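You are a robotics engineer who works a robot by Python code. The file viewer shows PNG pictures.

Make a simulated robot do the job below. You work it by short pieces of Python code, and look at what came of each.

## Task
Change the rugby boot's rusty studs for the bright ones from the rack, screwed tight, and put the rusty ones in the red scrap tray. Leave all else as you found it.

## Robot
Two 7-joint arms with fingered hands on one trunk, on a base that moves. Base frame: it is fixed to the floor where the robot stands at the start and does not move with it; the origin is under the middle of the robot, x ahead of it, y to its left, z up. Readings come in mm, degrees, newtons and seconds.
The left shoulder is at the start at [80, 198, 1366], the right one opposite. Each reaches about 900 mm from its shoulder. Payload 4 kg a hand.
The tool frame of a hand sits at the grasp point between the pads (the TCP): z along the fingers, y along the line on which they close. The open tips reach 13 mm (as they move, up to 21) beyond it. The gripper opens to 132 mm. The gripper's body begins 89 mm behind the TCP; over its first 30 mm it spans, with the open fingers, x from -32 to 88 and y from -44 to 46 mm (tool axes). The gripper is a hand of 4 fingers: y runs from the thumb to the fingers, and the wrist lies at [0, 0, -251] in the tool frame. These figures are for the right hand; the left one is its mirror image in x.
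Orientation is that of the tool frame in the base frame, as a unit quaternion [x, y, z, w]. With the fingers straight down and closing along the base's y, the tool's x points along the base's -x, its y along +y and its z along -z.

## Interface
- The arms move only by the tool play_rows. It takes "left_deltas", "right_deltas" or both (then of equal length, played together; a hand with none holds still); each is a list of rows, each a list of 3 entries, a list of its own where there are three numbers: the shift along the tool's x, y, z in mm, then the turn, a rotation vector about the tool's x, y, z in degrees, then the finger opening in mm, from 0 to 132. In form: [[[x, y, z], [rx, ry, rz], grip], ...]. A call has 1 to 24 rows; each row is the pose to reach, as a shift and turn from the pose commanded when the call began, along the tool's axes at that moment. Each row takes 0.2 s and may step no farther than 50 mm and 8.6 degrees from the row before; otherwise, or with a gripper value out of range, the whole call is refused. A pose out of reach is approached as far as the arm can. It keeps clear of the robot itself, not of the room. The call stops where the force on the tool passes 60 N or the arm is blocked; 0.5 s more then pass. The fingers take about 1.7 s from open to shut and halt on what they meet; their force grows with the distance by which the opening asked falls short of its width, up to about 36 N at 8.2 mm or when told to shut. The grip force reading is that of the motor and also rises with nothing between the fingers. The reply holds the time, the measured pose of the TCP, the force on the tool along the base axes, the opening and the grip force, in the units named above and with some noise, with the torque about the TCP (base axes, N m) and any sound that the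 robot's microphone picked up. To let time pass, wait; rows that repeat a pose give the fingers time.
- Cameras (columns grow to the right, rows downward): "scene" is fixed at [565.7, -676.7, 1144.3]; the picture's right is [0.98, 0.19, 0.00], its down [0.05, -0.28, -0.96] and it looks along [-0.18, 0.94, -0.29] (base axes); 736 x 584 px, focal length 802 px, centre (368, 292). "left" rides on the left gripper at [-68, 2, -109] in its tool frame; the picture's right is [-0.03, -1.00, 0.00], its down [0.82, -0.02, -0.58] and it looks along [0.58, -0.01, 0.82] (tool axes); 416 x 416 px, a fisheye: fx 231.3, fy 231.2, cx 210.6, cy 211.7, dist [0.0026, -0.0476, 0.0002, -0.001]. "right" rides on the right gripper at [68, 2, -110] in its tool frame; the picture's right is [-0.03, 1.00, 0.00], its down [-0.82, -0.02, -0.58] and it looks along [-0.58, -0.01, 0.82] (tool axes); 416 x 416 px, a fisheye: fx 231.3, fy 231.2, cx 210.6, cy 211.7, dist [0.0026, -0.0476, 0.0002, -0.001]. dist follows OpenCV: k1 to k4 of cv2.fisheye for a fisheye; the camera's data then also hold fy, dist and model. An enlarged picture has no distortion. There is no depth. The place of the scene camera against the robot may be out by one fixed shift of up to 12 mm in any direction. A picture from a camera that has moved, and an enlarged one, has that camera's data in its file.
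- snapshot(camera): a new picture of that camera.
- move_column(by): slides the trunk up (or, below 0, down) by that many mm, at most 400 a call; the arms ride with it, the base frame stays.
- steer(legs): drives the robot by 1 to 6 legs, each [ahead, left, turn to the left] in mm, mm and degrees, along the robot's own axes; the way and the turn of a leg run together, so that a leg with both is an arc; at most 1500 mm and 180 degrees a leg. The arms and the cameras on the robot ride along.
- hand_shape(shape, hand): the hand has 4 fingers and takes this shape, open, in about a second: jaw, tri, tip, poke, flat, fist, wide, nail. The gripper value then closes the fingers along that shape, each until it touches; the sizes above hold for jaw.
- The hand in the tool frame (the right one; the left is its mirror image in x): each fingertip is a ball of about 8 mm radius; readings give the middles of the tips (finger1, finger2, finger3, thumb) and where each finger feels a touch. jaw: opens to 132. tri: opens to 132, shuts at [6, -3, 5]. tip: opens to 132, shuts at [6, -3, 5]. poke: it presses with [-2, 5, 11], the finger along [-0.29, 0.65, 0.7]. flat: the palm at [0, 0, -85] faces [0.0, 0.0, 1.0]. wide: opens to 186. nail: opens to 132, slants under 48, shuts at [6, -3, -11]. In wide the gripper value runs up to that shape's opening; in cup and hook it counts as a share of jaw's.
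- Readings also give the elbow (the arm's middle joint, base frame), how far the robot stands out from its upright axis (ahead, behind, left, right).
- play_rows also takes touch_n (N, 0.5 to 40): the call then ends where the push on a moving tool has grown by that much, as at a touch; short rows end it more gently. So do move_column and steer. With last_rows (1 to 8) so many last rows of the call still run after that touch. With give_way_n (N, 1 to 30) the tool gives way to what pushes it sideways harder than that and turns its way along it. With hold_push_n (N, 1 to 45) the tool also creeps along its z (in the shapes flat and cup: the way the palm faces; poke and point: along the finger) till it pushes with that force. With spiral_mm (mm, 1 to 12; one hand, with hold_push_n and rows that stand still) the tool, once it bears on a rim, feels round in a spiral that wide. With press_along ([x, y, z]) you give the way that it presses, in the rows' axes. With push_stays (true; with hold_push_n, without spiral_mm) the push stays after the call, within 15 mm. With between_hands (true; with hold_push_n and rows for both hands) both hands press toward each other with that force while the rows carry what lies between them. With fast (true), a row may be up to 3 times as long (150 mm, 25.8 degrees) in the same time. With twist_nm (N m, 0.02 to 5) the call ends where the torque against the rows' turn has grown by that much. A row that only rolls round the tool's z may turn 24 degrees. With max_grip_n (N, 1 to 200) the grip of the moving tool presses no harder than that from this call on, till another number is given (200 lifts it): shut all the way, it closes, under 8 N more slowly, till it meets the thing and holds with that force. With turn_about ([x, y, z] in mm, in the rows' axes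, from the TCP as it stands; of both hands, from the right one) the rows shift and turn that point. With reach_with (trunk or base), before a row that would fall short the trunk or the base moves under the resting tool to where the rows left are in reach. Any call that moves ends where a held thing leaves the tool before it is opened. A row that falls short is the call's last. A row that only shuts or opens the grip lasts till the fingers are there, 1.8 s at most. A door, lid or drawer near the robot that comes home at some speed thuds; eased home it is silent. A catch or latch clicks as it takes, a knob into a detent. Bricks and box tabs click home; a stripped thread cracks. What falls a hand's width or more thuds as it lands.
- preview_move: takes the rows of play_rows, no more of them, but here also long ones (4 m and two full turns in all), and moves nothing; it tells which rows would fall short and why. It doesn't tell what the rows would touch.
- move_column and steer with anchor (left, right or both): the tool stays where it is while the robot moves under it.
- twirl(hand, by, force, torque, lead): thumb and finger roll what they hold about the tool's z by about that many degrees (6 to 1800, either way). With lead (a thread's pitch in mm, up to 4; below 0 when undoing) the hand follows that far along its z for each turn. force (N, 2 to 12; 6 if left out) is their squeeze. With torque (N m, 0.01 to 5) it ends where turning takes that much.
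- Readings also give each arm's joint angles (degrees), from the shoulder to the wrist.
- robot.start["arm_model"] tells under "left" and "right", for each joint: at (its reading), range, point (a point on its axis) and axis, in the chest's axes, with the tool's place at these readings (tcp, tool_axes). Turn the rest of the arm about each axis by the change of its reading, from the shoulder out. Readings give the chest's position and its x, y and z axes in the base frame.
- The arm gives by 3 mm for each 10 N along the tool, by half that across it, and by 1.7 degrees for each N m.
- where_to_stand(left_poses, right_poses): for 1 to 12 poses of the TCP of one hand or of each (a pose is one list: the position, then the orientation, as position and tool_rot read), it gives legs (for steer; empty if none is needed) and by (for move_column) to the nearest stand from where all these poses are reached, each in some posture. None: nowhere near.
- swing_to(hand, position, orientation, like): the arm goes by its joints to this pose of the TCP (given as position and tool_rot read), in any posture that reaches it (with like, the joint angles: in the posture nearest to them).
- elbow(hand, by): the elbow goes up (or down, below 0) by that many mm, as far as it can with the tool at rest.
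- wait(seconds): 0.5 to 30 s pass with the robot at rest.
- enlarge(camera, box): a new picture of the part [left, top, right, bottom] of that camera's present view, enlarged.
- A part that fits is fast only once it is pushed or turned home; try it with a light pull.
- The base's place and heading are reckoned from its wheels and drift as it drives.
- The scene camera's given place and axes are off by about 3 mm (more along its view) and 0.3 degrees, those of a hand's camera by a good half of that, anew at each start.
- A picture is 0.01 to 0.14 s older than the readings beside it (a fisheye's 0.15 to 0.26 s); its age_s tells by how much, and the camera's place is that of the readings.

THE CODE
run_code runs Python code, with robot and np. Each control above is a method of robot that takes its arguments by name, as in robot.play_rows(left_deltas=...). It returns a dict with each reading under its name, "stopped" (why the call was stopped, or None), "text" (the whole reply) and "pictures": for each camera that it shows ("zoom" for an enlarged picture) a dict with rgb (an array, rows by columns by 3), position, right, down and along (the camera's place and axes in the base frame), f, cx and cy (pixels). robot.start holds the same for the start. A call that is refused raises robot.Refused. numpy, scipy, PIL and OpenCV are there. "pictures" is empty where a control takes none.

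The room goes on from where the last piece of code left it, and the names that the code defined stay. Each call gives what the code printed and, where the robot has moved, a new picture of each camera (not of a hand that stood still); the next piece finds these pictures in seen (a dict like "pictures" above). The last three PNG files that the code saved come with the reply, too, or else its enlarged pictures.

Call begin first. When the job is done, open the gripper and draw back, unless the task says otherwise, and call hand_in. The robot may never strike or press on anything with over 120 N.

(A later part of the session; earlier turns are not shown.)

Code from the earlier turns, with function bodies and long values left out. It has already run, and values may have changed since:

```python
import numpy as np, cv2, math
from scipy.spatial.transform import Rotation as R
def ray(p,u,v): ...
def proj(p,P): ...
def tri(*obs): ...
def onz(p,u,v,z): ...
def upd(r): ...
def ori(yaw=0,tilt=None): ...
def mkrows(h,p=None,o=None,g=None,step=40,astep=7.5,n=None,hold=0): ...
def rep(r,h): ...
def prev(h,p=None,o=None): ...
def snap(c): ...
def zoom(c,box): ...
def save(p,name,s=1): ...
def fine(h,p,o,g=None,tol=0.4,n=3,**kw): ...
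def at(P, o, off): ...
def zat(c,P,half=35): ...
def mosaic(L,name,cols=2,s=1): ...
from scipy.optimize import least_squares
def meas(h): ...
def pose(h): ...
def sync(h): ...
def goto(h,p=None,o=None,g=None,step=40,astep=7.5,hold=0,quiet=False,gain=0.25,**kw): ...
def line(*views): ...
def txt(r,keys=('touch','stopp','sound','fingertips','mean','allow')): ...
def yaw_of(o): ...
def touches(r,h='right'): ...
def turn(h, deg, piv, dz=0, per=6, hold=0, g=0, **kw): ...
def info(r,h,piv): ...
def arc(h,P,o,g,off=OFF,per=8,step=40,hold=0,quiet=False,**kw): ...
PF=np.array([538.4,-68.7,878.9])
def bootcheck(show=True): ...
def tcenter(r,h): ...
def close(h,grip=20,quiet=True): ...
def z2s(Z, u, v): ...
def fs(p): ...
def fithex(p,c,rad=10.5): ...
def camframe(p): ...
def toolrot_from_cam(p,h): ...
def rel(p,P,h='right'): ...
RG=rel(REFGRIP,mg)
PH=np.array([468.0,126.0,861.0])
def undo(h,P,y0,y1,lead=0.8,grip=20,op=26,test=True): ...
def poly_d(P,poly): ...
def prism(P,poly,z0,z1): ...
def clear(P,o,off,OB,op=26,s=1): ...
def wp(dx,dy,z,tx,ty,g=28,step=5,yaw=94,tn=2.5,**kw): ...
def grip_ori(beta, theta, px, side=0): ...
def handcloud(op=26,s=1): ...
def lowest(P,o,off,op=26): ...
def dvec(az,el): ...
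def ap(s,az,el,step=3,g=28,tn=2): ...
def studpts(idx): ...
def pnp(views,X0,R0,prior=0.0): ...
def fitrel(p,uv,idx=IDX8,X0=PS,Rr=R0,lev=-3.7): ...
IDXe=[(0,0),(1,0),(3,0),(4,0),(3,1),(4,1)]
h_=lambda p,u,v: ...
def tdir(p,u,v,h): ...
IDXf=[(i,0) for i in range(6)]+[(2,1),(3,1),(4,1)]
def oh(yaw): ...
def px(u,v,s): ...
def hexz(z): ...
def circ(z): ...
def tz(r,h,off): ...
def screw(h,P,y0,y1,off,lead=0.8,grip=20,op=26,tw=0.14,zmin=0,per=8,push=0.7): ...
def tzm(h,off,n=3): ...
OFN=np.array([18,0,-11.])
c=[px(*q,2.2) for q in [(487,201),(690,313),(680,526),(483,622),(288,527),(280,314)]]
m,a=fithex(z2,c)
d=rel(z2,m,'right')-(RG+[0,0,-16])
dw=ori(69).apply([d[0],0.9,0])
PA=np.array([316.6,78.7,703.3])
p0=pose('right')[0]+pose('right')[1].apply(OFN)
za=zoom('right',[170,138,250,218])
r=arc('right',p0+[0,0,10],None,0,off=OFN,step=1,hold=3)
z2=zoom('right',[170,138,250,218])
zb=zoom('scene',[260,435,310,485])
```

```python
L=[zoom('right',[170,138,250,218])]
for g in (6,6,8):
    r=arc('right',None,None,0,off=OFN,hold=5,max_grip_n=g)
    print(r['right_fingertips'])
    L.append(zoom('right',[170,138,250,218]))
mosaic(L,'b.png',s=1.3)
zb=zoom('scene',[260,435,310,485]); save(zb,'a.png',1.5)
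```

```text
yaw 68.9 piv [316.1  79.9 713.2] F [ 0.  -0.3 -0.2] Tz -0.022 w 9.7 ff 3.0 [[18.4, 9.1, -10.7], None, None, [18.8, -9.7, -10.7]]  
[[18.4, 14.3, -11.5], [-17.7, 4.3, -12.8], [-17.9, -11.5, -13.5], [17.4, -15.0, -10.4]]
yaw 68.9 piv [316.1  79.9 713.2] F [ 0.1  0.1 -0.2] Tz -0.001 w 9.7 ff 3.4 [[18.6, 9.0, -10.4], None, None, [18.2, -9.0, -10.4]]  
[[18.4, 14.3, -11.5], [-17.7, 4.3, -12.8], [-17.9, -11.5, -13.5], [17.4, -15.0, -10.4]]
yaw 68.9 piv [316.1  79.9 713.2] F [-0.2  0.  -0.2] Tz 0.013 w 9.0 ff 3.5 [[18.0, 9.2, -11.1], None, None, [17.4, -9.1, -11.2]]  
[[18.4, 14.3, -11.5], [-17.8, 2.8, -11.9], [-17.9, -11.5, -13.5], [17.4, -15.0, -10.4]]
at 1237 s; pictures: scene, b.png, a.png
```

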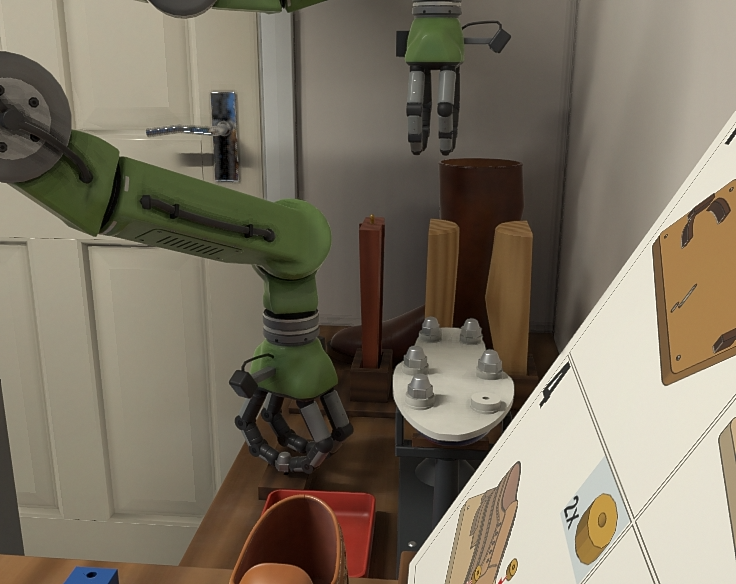

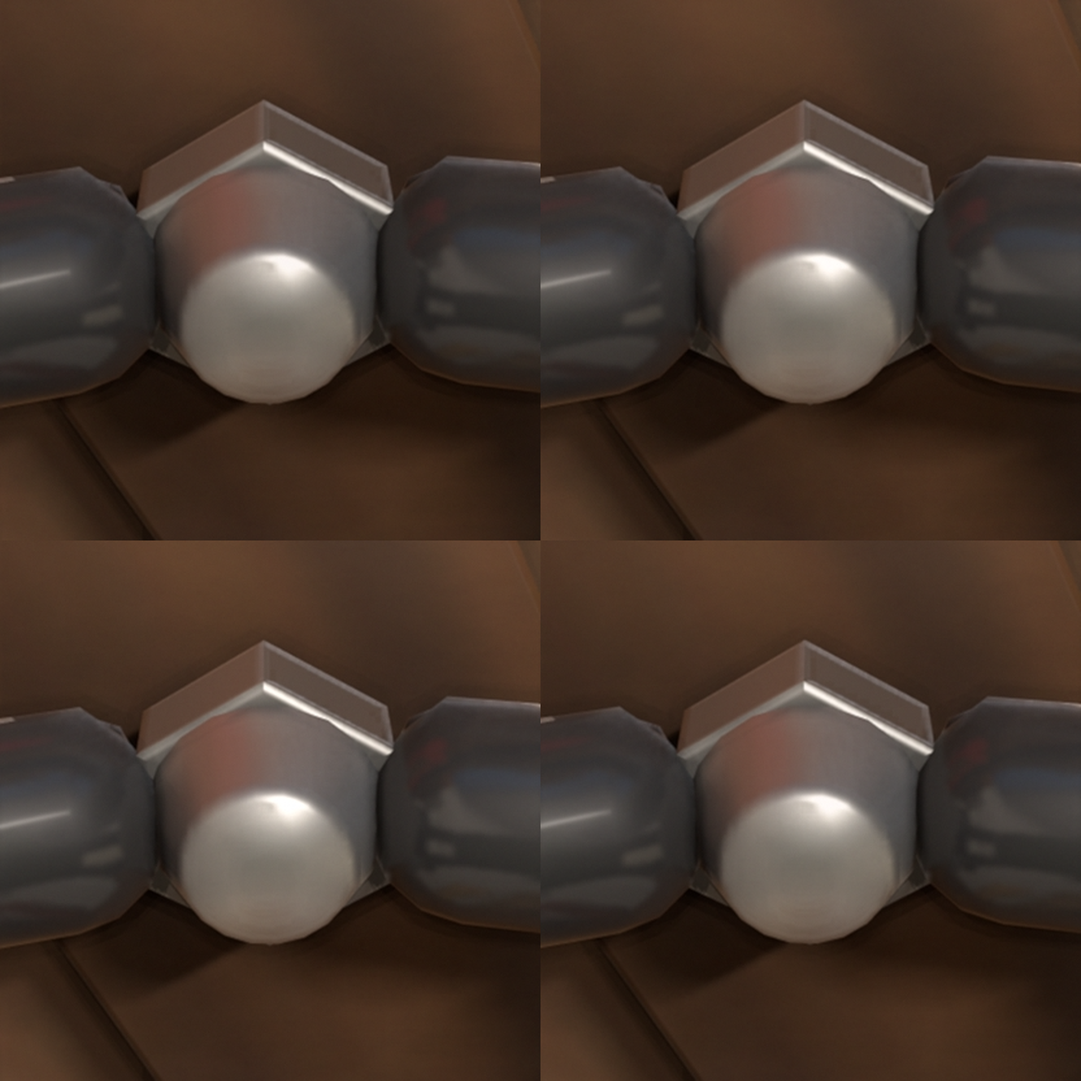

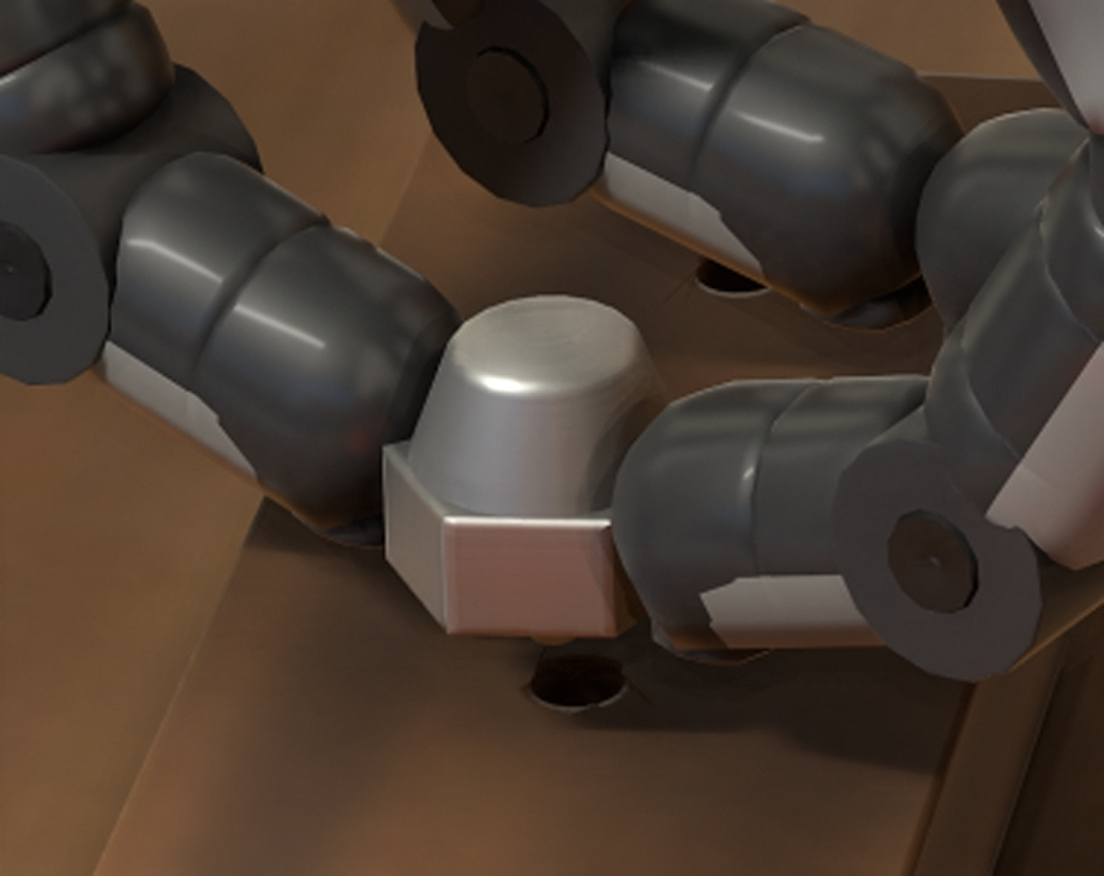

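```python
ZAREF=zoom('right',[170,138,250,218])
p0=pose('right')[0]+pose('right')[1].apply(OFN)
r=arc('right',[317,79,740],ori(69),0,off=OFN,step=6,hold=1,max_grip_n=6)
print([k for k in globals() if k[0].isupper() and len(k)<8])
print(PF,PH)
zs=zoom('scene',[385,320,525,450]); save(zs,'a.png',1.5)
save(zoom('right',[170,138,250,218]),'b.png',1.3)
```

```text
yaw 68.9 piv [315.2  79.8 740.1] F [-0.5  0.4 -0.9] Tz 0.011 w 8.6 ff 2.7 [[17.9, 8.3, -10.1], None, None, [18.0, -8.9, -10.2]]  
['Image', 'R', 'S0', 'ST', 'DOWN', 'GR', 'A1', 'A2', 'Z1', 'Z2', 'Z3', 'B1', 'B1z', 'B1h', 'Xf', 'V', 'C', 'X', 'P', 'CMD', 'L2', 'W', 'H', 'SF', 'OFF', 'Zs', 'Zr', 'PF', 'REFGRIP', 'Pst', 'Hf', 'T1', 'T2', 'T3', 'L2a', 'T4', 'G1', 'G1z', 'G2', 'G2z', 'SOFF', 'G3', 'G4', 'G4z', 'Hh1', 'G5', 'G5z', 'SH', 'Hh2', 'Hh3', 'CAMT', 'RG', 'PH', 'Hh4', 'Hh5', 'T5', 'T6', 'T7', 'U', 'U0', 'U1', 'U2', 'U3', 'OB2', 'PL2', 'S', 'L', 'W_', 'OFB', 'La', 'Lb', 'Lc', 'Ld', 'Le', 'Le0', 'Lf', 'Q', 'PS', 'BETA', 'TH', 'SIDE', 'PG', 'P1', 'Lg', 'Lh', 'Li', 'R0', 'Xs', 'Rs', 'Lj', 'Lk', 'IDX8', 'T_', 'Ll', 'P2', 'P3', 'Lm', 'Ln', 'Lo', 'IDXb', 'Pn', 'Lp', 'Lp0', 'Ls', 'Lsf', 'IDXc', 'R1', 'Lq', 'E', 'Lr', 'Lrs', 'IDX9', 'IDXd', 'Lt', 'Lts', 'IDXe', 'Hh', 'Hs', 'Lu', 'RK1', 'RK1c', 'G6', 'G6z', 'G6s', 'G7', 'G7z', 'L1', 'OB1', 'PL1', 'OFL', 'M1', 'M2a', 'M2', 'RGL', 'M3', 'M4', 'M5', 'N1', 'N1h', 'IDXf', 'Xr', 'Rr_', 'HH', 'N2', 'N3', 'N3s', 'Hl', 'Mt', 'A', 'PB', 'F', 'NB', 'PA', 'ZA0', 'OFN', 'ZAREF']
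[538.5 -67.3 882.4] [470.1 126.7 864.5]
at 1239 s; pictures: scene, right, a.png, b.png
```

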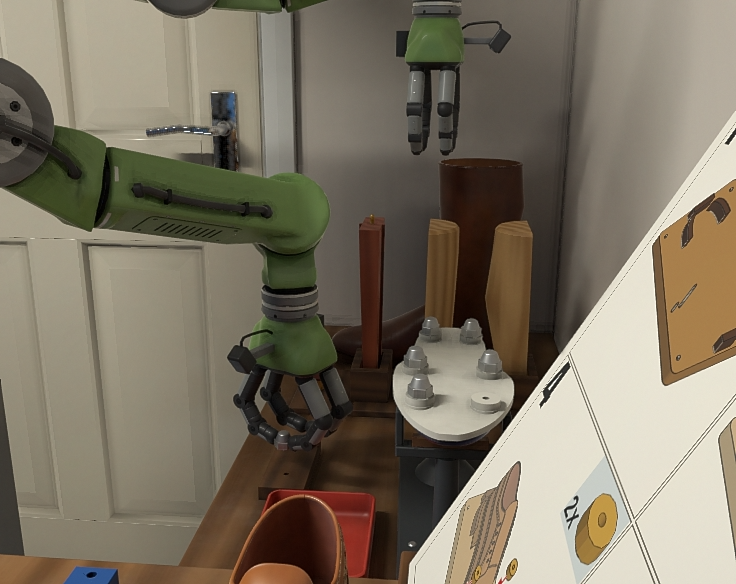

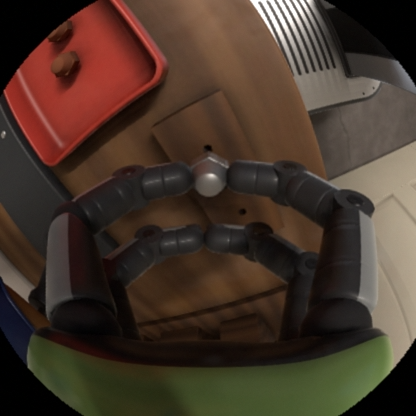

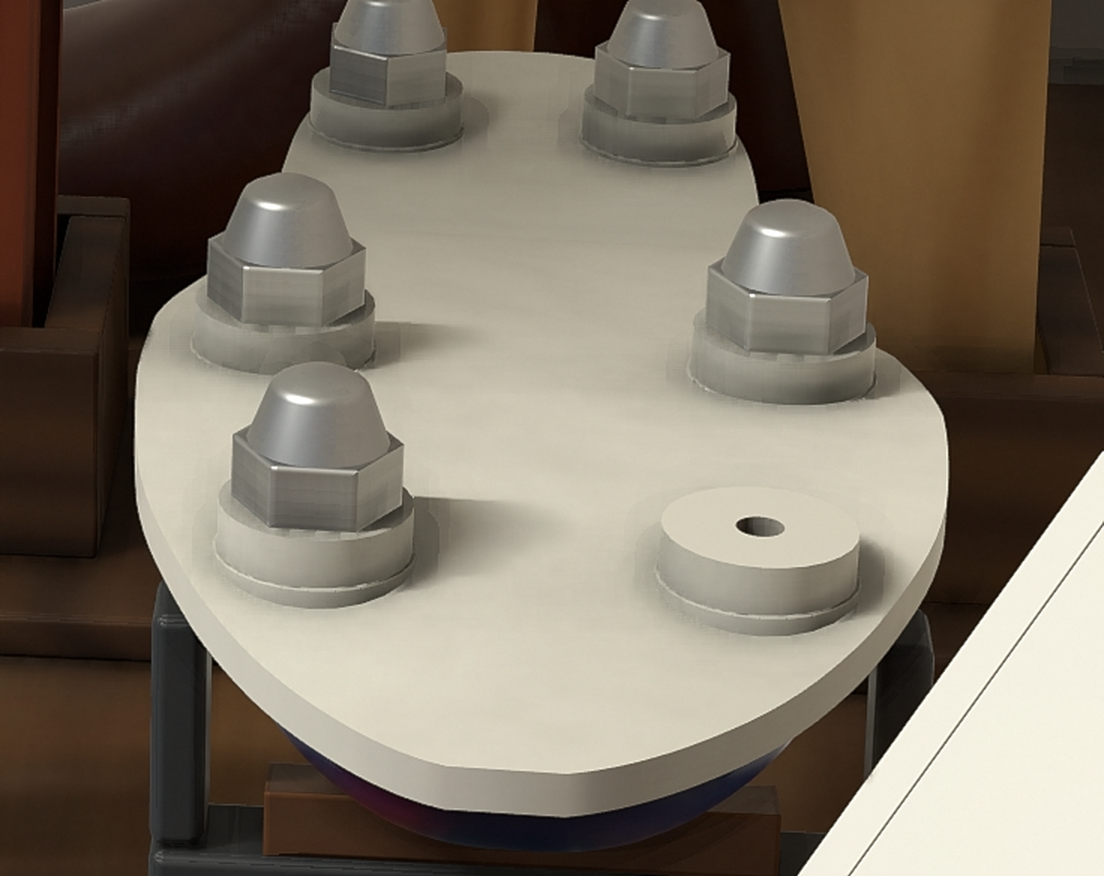

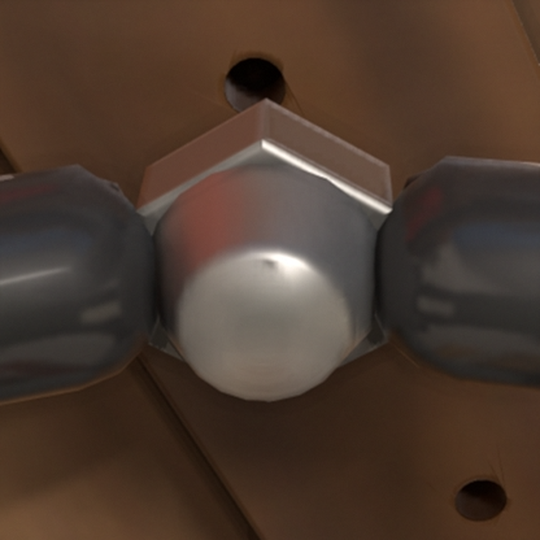

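```python
r=arc('right',[317,79,716],ori(69),0,off=OFN,step=5,hold=1)
L=[zoom('right',[170,138,250,218])]
for i in range(3):
    r=upd(robot.wait(seconds=4)); print(info(r,'right',OFN),r['right_fingertips'])
    L.append(zoom('right',[170,138,250,218]))
mosaic(L,'b.png',s=1.3)
zb=zoom('scene',[260,432,310,482]); save(zb,'a.png',1.5)
def shift(a,b,box):
    g=lambda p: cv2.resize(cv2.cvtColor(np.asarray(p['rgb']).astype(np.uint8),cv2.COLOR_RGB2GRAY),None,fx=3,fy=3,interpolation=cv2.INTER_CUBIC)
    A,B=g(a),g(b); x0,y0,x1,y1=[3*v for v in box]
    m=cv2.matchTemplate(A[y0-45:y1+45,x0-45:x1+45],B[y0:y1,x0:x1],cv2.TM_CCOEFF_NORMED); _,mx,_,l=cv2.minMaxLoc(m)
    return round((l[0]-45)/3,1),round((l[1]-45)/3,1),round(mx,2)
for p in L: print(shift(p,ZAREF,(170,65,240,130)),shift(p,ZAREF,(140,260,270,320)))
```

```text
yaw 68.9 piv [317.1  78.3 715.5] F [ 0.8  0.1 -0.4] Tz -0.023 w 8.6 ff 3.1 [[17.9, 8.3, -10.0], None, None, [18.1, -9.5, -9.8]]  
yaw 68.9 piv [317.   78.2 715.7] F [-0.  -0.  -0.2] Tz -0.010 w 8.6 ff 3.4 [[18.1, 9.3, -9.9], None, None, [18.0, -8.9, -9.9]]   [[17.2, 15.1, -10.1], [-17.8, 2.8, -11.9], [-17.9, -11.5, -13.5], [18.7, -15.7, -11.6]]
yaw 68.9 piv [316.9  78.2 715.7] F [ 0.2  0.2 -0.2] Tz 0.008 w 8.9 ff 3.2 [[17.8, 8.7, -9.8], None, None, [17.4, -9.0, -11.1]]   [[18.1, 15.3, -11.2], [-17.8, 2.8, -11.9], [-17.9, -11.5, -13.5], [18.7, -15.7, -11.6]]
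yaw 68.9 piv [316.9  78.2 715.7] F [ 0.1  0.  -0.4] Tz 0.009 w 8.9 ff 3.0 [[17.9, 9.1, -9.9], None, None, [17.7, -8.3, -11.9]]   [[18.1, 15.3, -11.2], [-17.8, 2.8, -11.9], [-17.9, -11.5, -13.5], [18.7, -15.7, -11.6]]
(-0.3, -1.0, 0.99) (-1.3, -1.3, 1.0)
(3.3, -2.0, 0.96) (6.7, -2.7, 1.0)
(1.0, 0.0, 0.99) (2.0, 0.0, 1.0)
(1.0, 0.0, 0.99) (2.0, 0.0, 1.0)
at 1252 s; pictures: scene, right, b.png, a.png
```

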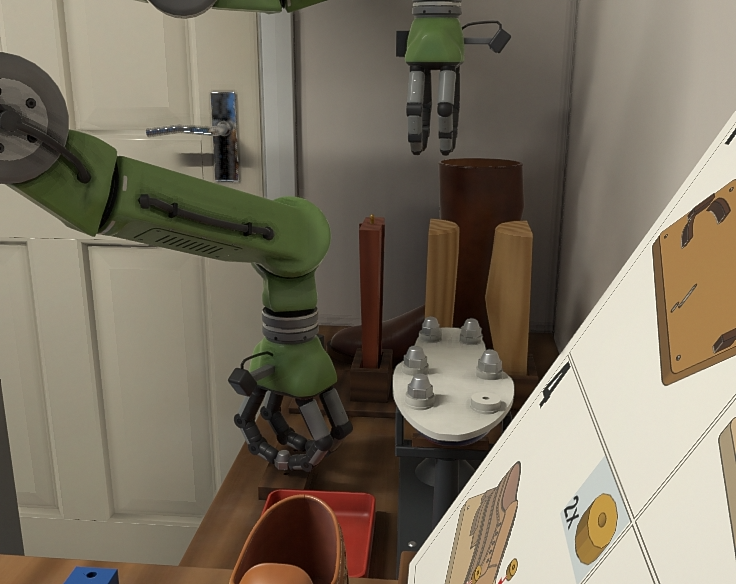

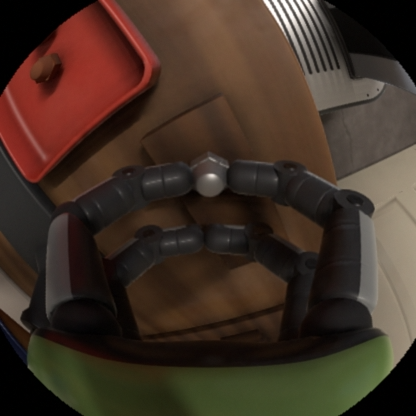

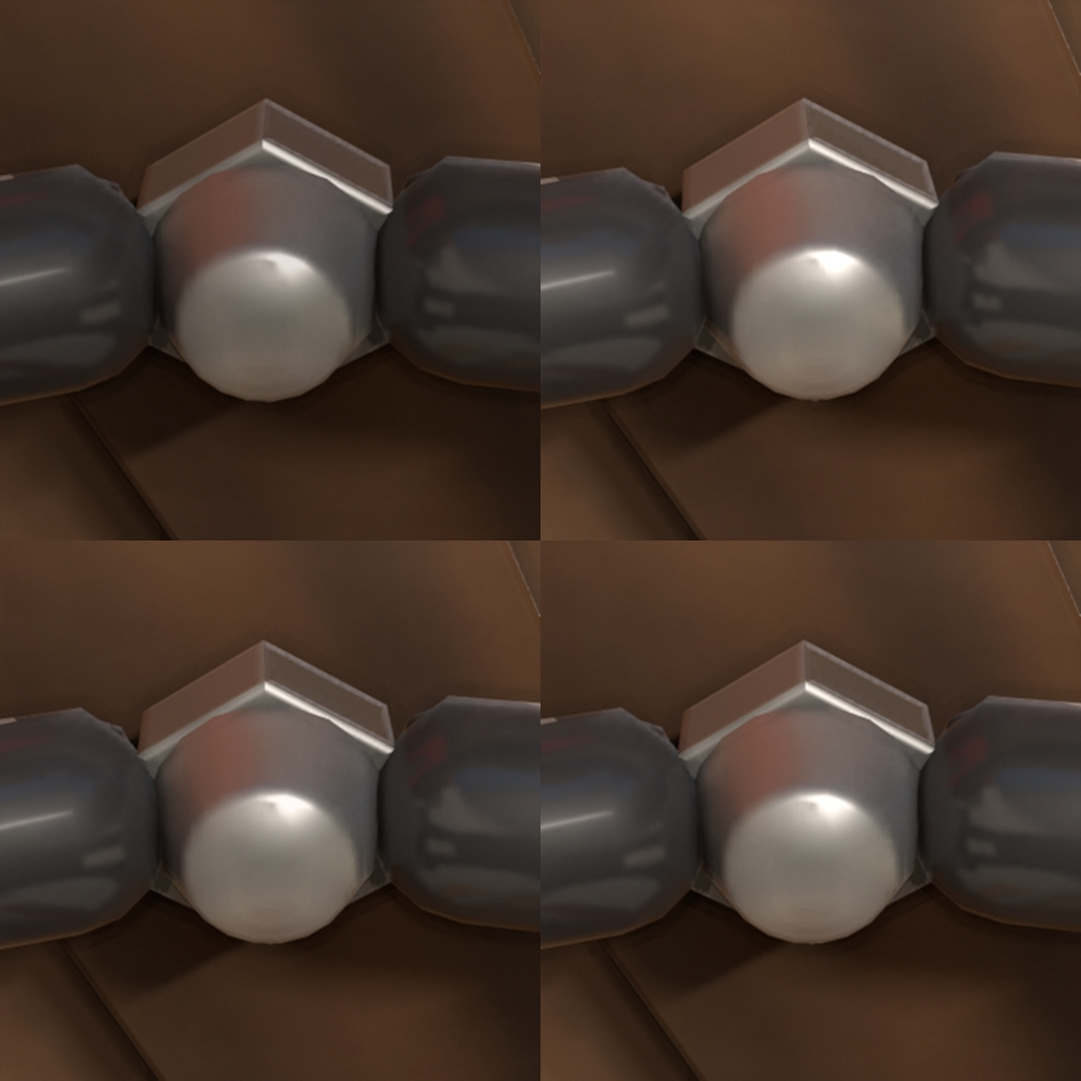

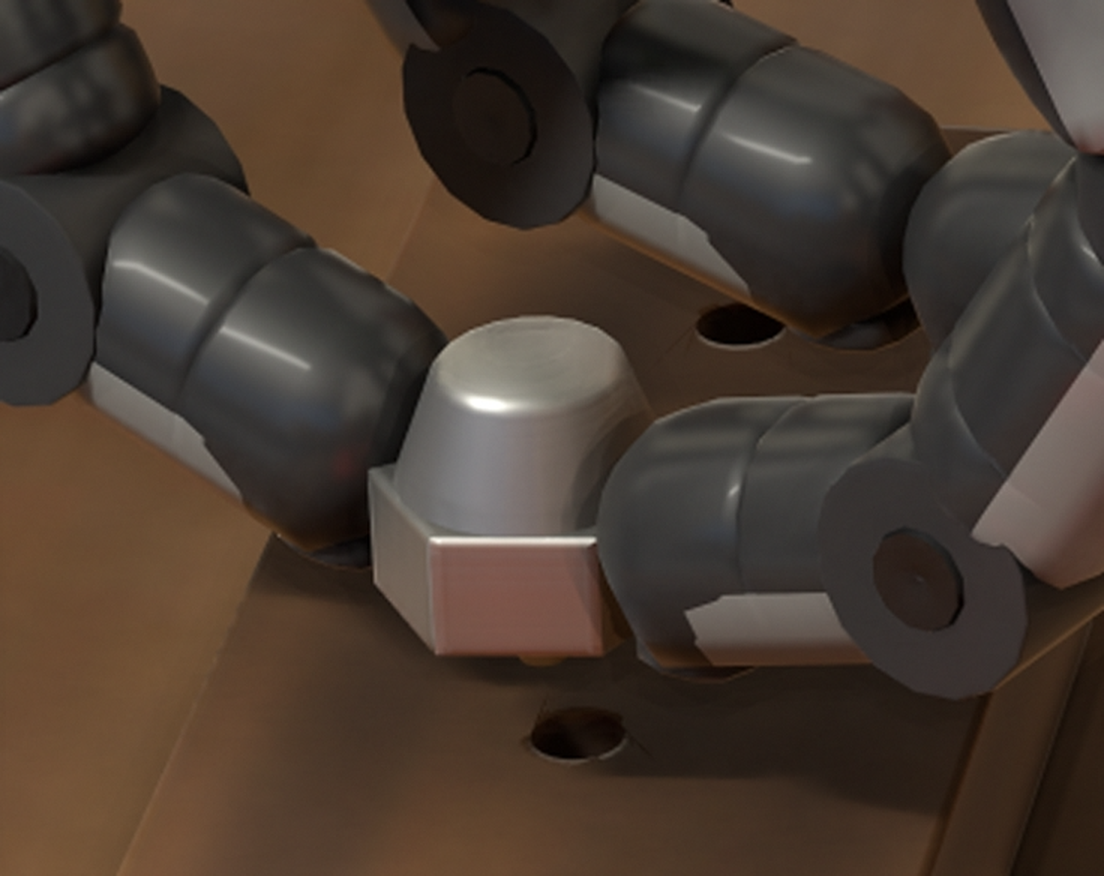

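```python
q=fs(zs)
def bypx(u,v,wpx):
    o,d=ray(q,*px(u,v,1.5)); dep=q['f']*23.8/(wpx/1.5); return o+d*dep/(d@q['along'])
Hf0=bypx(760,526,199); print('hole',Hf0, onz(q,*px(760,526,1.5),872.5))
nb=[bypx(318,378,196),bypx(788,213,186),bypx(285,187,184)]
for n in nb: print(n,n-Hf0,np.hypot(*(n-Hf0)[:2]).round(1),np.degrees(np.arctan2(*(n-Hf0)[1::-1])).round(0))
def nailcloud(y1,y2):
    pts=[]
    for x,yt in ((18,y1),(-18,y2)):
        for s in (1,-1):
            tip=np.array([x,s*yt,-11.]); kn=tip+[0,s*25,-6.5]; k2=kn+[0,s*20,-25]
            for t in np.linspace(0,1,8): pts.append(np.r_[tip+t*(kn-tip),8.5]); pts.append(np.r_[kn+t*(k2-kn),9])
            for dx in (-5,5): pts.append(np.r_[kn+[dx,0,0],8])
    return np.array(pts)
def dstud(W,top):
    rr=np.hypot(W[:,0]-top[0],W[:,1]-top[1]); best=np.full(len(W),1e9)
    for dz,rad in [(0,5),(1,6.2),(3,6.8),(5,7.4),(7.5,8.2),(10,10.5),(14,10.5),(17.4,11.9),(22,11.9)]:
        best=np.minimum(best,np.hypot(np.maximum(rr-rad,0),W[:,2]-(top[2]-dz)))
    return best
for yaw in range(40,-111,-10):
    out=[]
    for y1,y2 in ((15,8),(21,21)):
        S=nailcloud(y1,y2); o=ori(yaw); W_=o.apply(S[:,:3])+at(Hf0+[0,0,11],o,OFN)
        out.append([round(float((dstud(W_,n)-S[:,3]).min()),1) for n in nb[:2]])
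    print(yaw,out)
```

```text
hole [536.9 -79.3 876.1] [536.6 -71.3 872.5]
[482.9 -75.2 889.2] [-54.    4.1  13.1] 54.1 176.0
[536.8 -25.2 895.6] [-0.  54.1 19.6] 54.1 90.0
[472.6 -29.5 896.1] [-64.3  49.8  20.1] 81.4 142.0
40 [[19.4, -7.3], [20.1, -8.5]]
30 [[25.5, -0.6], [27.1, -7.1]]
20 [[31.4, 2.3], [31.1, -1.3]]
10 [[34.2, -0.8], [34.7, -6.1]]
0 [[36.8, -3.4], [38.2, -7.5]]
-10 [[36.4, -0.8], [37.8, -6.1]]
-20 [[33.9, 2.4], [34.3, -0.4]]
-30 [[31.0, 6.9], [30.7, 6.1]]
-40 [[24.7, 12.9], [26.3, 13.2]]
-50 [[18.6, 19.5], [19.3, 20.8]]
-60 [[12.5, 26.3], [12.1, 27.9]]
-70 [[6.5, 31.5], [4.7, 31.5]]
-80 [[2.4, 34.1], [-1.0, 35.0]]
-90 [[1.0, 36.6], [-3.1, 38.4]]
-100 [[1.2, 34.1], [-2.7, 35.0]]
-110 [[2.7, 31.5], [-0.5, 31.5]]
at 1252 s; pictures: none, as the robot has not moved
```

```python
def chk():
    p=zoom('right',[170,138,250,218]); print('   held:',shift(p,ZAREF,(170,65,240,130)),shift(p,ZAREF,(140,260,270,320))); return p
r=arc('right',[317,79,790],ori(69),0,off=OFN,step=6,hold=1); L=[chk()]
r=arc('right',[330,60,925],ori(69),0,off=OFN,step=8,hold=1); L.append(chk())
mosaic(L,'b.png',s=1.3)
print(r['right_joint angles'])
prev('right',at([440,-20,930],ori(20),OFN),ori(20))
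prev('right',at([537,-68,925],ori(-20),OFN),ori(-20))
```

```text
yaw 68.9 piv [316.1  78.7 790.8] F [-0.9  0.7 -0.5] Tz 0.030 w 9.0 ff 3.5 [[17.2, 7.9, -11.6], None, None, [17.5, -9.6, -10.7]]  
   held: (-6.3, 0.3, 0.95) (-7.0, -0.3, 0.92)
yaw 68.9 piv [329.2  59.1 924.4] F [ 0.1  1.1 -0.4] Tz 0.005 w 9.0 ff 2.9 [[18.2, 8.0, -11.1], None, None, [17.2, -9.9, -9.5]]  
   held: (-5.7, 0.0, 0.83) (-8.7, -1.0, 0.87)
[-47.0, -11.0, 35.6, 82.1, 129.2, 135.7, 17.3]
every row is in reach
right fingertips at the last pose, as now bent (base frame): [[434.0, -7.0, 929.0], [472.0, -5.0, 930.0], [477.0, -19.0, 930.0], [444.0, -35.0, 927.0]]
every row is in reach
right fingertips at the last pose, as now bent (base frame): [[541.0, -55.0, 923.0], [571.0, -78.0, 924.0], [566.0, -92.0, 925.0], [530.0, -83.0, 922.0]]
at 1259 s; pictures: scene, right, b.png
```

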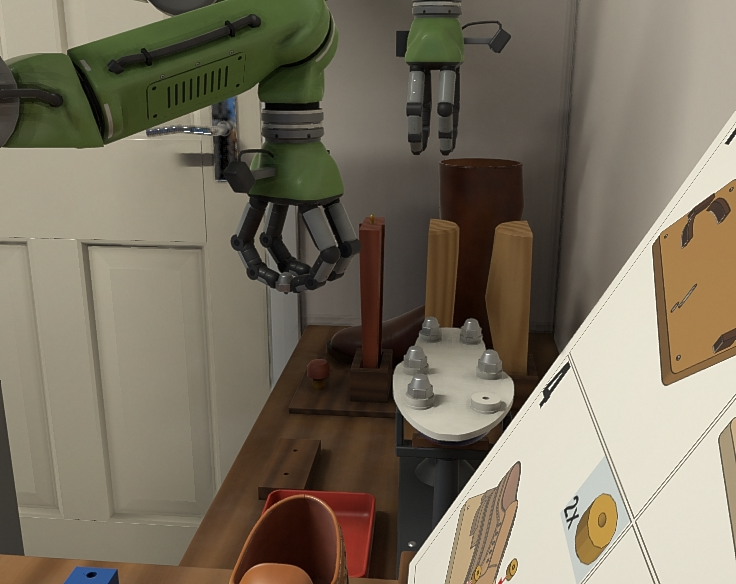

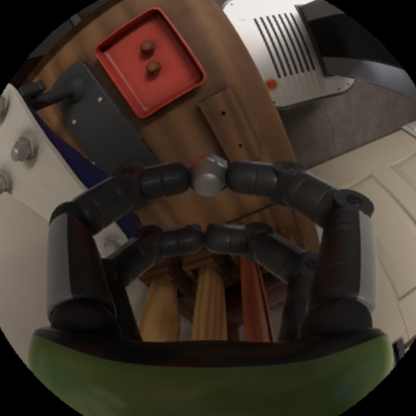

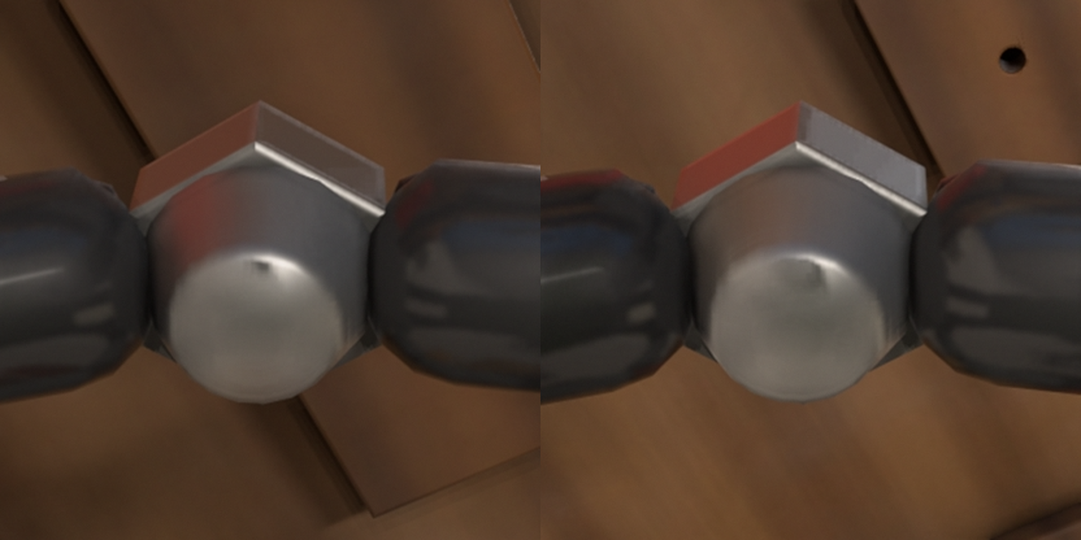

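```python
r=arc('right',[420,-20,930],ori(25),0,off=OFN,step=8,per=4,hold=1); L=[chk()]
r=arc('right',[537,-68,922],ori(-20),0,off=OFN,step=8,per=4,hold=3); L.append(chk())
print(r['right_joint angles'],r['chest position'])
W1=snap('right'); save(W1,'c.png',2.2)
Z1r=zoom('right',[165,115,255,205]); save(Z1r,'b.png',2.2)
Z1s=zoom('scene',[445,335,525,415]); save(Z1s,'a.png',1.5)
```

```text
yaw 25.2 piv [417.5 -20.1 929.4] F [ 0.  -0.4 -0.8] Tz 0.043 w 9.0 ff 3.3 [[17.7, 9.3, -10.8], None, None, [17.9, -9.4, -9.5]]  
   held: (-6.3, -0.7, 0.71) (-15.0, 1.3, 0.44)
yaw -19.9 piv [534.8 -67.9 920.3] F [-0.   0.5 -0.3] Tz -0.002 w 8.9 ff 3.2 [[17.4, 9.4, -10.0], None, None, [17.9, -9.5, -10.1]]  
   held: (15.0, -15.0, 0.09) (1.7, -1.0, 0.88)
[-14.5, 18.2, 17.2, 65.6, 135.8, 125.8, 80.1] [4.6, 0.7, 1414.3]
at 1267 s; pictures: scene, right, c.png, b.png, a.png
```

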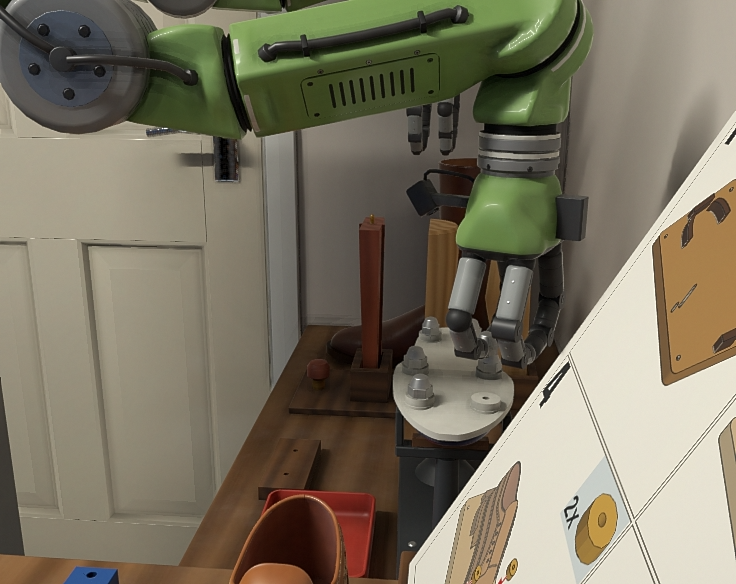

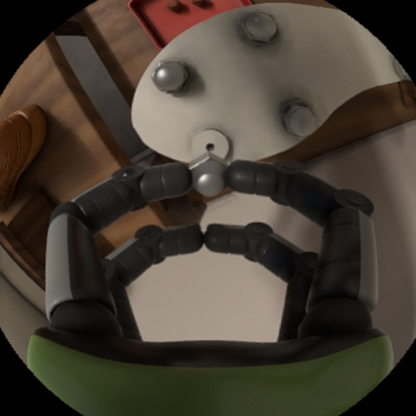

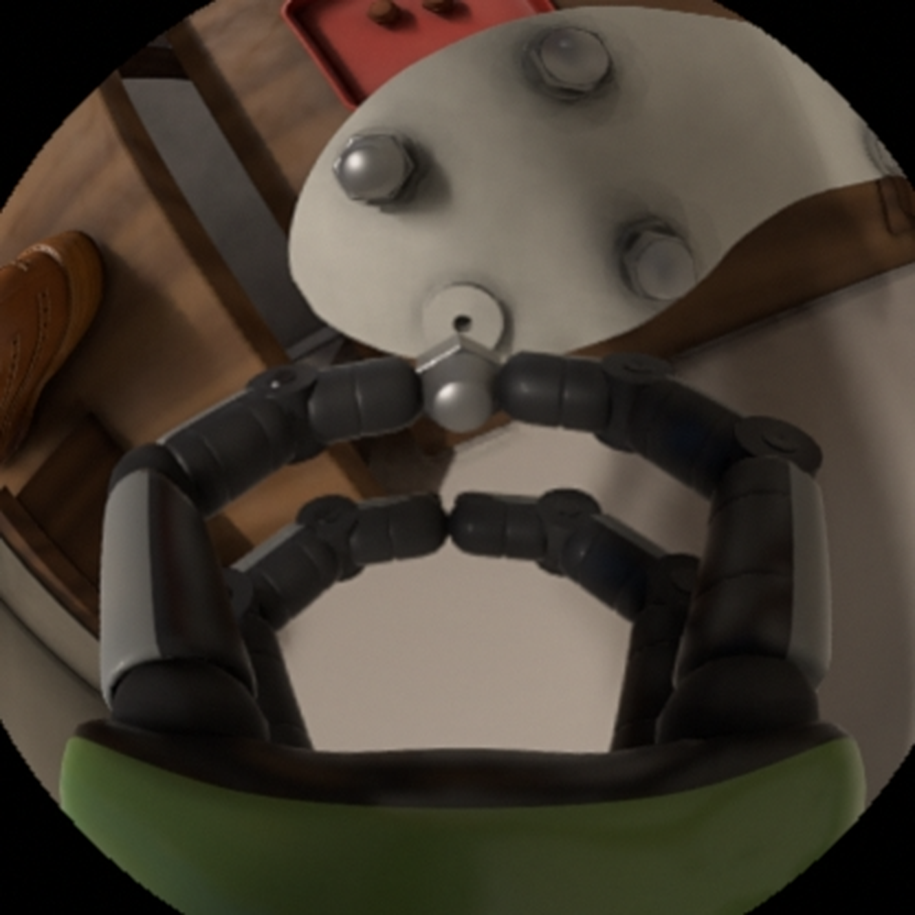

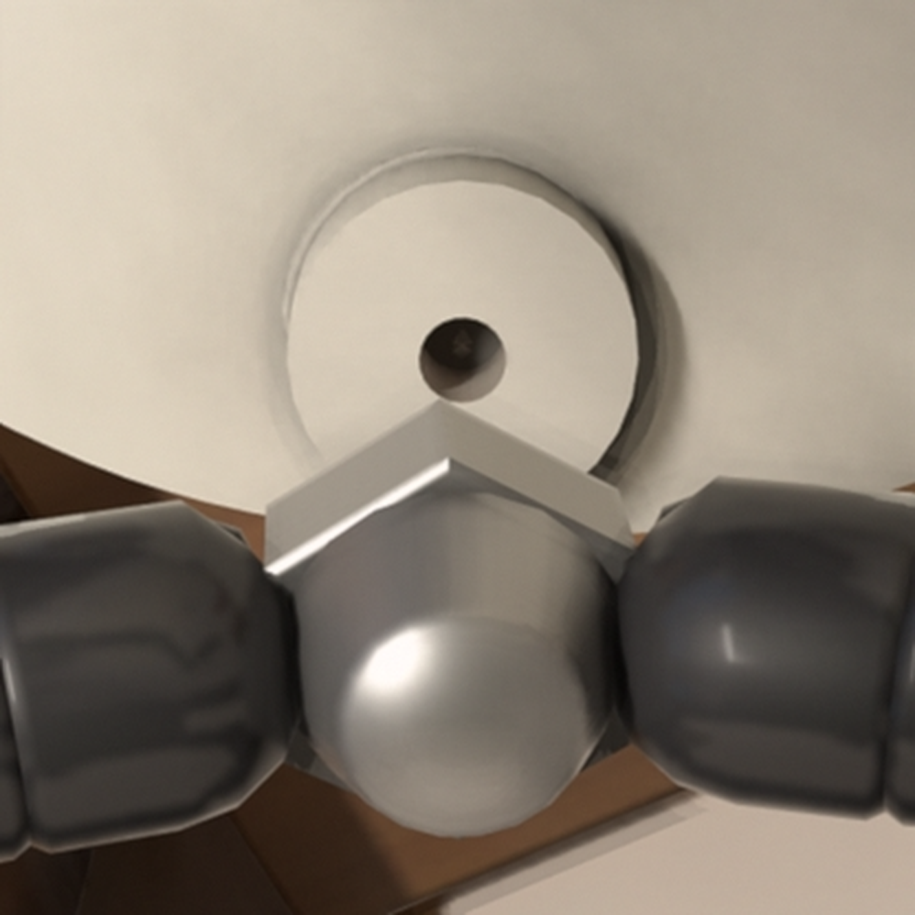

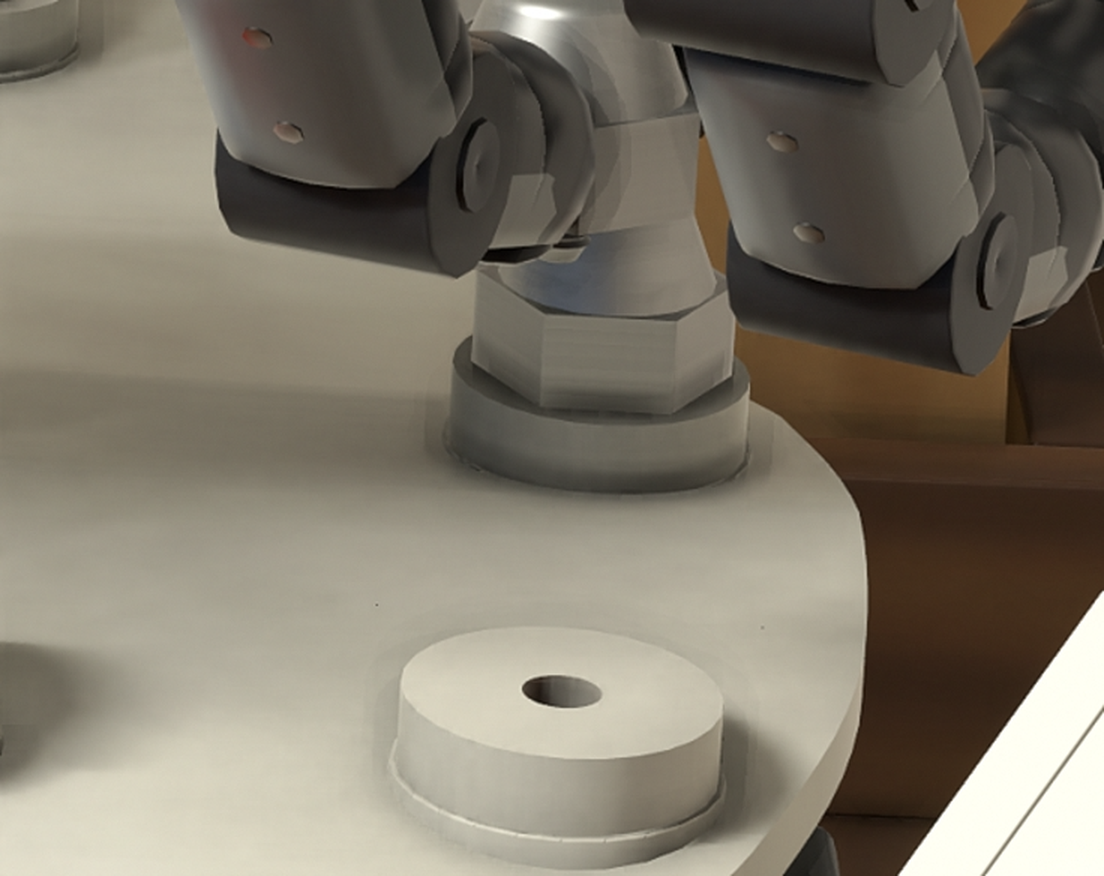

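```python
print(IDXf, IDXe)
rim=[px(*q,2.2) for q in [(287,355),(300,280),(340,225),(400,190),(465,180),(530,192),(590,228),(626,280),(638,350),(625,415),(600,460),(305,430)]]
def circfit(p,rim,rad=11.9):
    def circ(z):
        P=np.array([onz(p,*q,z) for q in rim])
        so=least_squares(lambda x: np.linalg.norm(P[:,:2]-x[:2],axis=1)-x[2],np.r_[P.mean(0)[:2],12]); return so.x,np.abs(so.fun).max()
    cz=p['position'][2]; x,_=circ(cz-120); z=cz-120*rad/x[2]; x,e=circ(z); return np.r_[x[:2],z],e
Hc,e=circfit(Z1r,rim); print('boss',Hc,e, onz(Z1r,*px(463,360,2.2),Hc[2]))
X,res=tri((Z1r,*px(463,360,2.2)),(fs(Z1s),*px(562,691,1.5))); print('tri',X,res)
q=fs(zs)
for a,b in [((318,378),(357,167)),((788,213),(666,273))]:
    X2,res=tri((W1,*px(*b,2.2)),(q,*px(*a,1.5))); print(X2,res,X2-X)
```

```text
[(0, 0), (1, 0), (2, 0), (3, 0), (4, 0), (5, 0), (2, 1), (3, 1), (4, 1)] [(0, 0), (1, 0), (3, 0), (4, 0), (3, 1), (4, 1)]
boss [536.4 -68.  875.2] 0.1556254223453042 [536.5 -68.  875.2]
tri [537.1 -68.5 871.4] [0.6 0.6]
[482.4 -74.7 888.9] [0.5 0.5] [-54.8  -6.1  17.6]
[535.9  -9.2 889.3] [0.4 0.4] [-1.2 59.4 17.9]
at 1267 s; pictures: none, as the robot has not moved
```

```python
nbs=[np.array([-54.8,-6.1,17.6]),np.array([-1.2,59.4,17.9])]
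def nailcloud(y1,y2):
    pts=[]
    for x,yt in ((18,y1),(-18,y2)):
        for s in (1,-1):
            tip=np.array([x,s*yt,-11.]); kn=tip+[0,s*22.5,-4]; k2=kn+[0,s*22,-22]
            for t in np.linspace(0,1,8): pts.append(np.r_[tip+t*(kn-tip),8.2]); pts.append(np.r_[kn+t*(k2-kn),8.5])
            for dx in (-4,4): pts.append(np.r_[kn+[dx,0,0],8])
    return np.array(pts)
for yaw in range(40,-111,-10):
    out=[]
    for y1,y2 in ((15,9),(21,21)):
        S=nailcloud(y1,y2); o=ori(yaw); W_=o.apply(S[:,:3])+at([0,0,11],o,OFN)
        out.append([round(float((dstud(W_,n)-S[:,3]).min()),1) for n in nbs])
    print(yaw,out)
# stud pose: corner 3 points toward the camera (tool +x = yaw+180)
IDX=[(3,0),(2,0),(4,0),(3,1),(2,1),(4,1)]
uv=[px(*q,2.2) for q in [(451,460),(633,553),(265,572),(440,399),(620,490),(267,506)]]
Xa,Ra=pnp([(Z1r,IDX,uv)],np.array([535,-68,922.]),R.from_euler('z',-20,degrees=True))
print('tip',Xa+Ra.apply([0,0,-11.7]),'dome top px',(proj(Z1r,Xa+Ra.apply([0,0,9.2]))+.5)*2.2, 'axis in tool',pose('right')[1].inv().apply(Ra.apply([0,0,1])).round(3).tolist())
```

```text
40 [[24.8, -3.6], [26.2, -8.4]]
30 [[31.2, 1.9], [31.9, -5.6]]
20 [[34.9, 7.4], [35.4, 2.4]]
10 [[37.4, 3.0], [38.9, -0.6]]
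0 [[36.7, 1.3], [38.0, -2.9]]
-10 [[34.2, 4.0], [34.5, 0.7]]
-20 [[29.5, 8.1], [30.9, 4.8]]
-30 [[23.1, 12.6], [24.2, 10.6]]
-40 [[16.8, 18.3], [16.9, 17.6]]
-50 [[10.9, 24.6], [9.8, 25.0]]
-60 [[5.9, 31.0], [3.6, 32.4]]
-70 [[2.6, 37.4], [-1.4, 37.4]]
-80 [[-1.2, 40.1], [-5.2, 40.9]]
-90 [[-0.6, 42.0], [-4.2, 43.6]]
-100 [[3.5, 39.5], [-0.1, 40.1]]
-110 [[2.7, 35.9], [-5.2, 36.6]]
hex top centre [535.9 -68.3 920.3] axis [0.054, 0.044, 0.998] az 39.4 tilt 4.0 rms 0.57
tip [535.3 -68.8 908.6] dome top px [465.7 751.9] axis in tool [-0.035, 0.06, -0.998]
at 1267 s; pictures: none, as the robot has not moved
```

```python
PA=np.array([538.2,-67.4,895])
r=arc('right',[538.2,-67.4,915],ori(-6),0,off=OFN,step=3,per=3,hold=0)
r=arc('right',PA,ori(-6),0,off=OFN,step=3,hold=3,touch_n=2.5)
Z1r=zoom('right',[170,130,250,210]); save(Z1r,'b.png',2.2)
Z1s=zoom('scene',[460,365,512,417]); save(Z1s,'a.png',1.5)
```

```text
yaw -6.0 piv [536.5 -68.5 913.9] F [-0.9 -0.6  0.1] Tz -0.012 w 9.1 ff 3.0 [[18.3, 8.8, -11.3], None, None, [18.0, -9.6, -11.0]]  
yaw -6.1 piv [537.4 -68.5 892.5] F [ 0.   0.1 -0.1] Tz -0.008 w 9.1 ff 3.0 [[17.7, 8.7, -10.9], None, None, [17.8, -9.6, -10.9]]
at 1271 s; pictures: scene, right, b.png, a.png
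```

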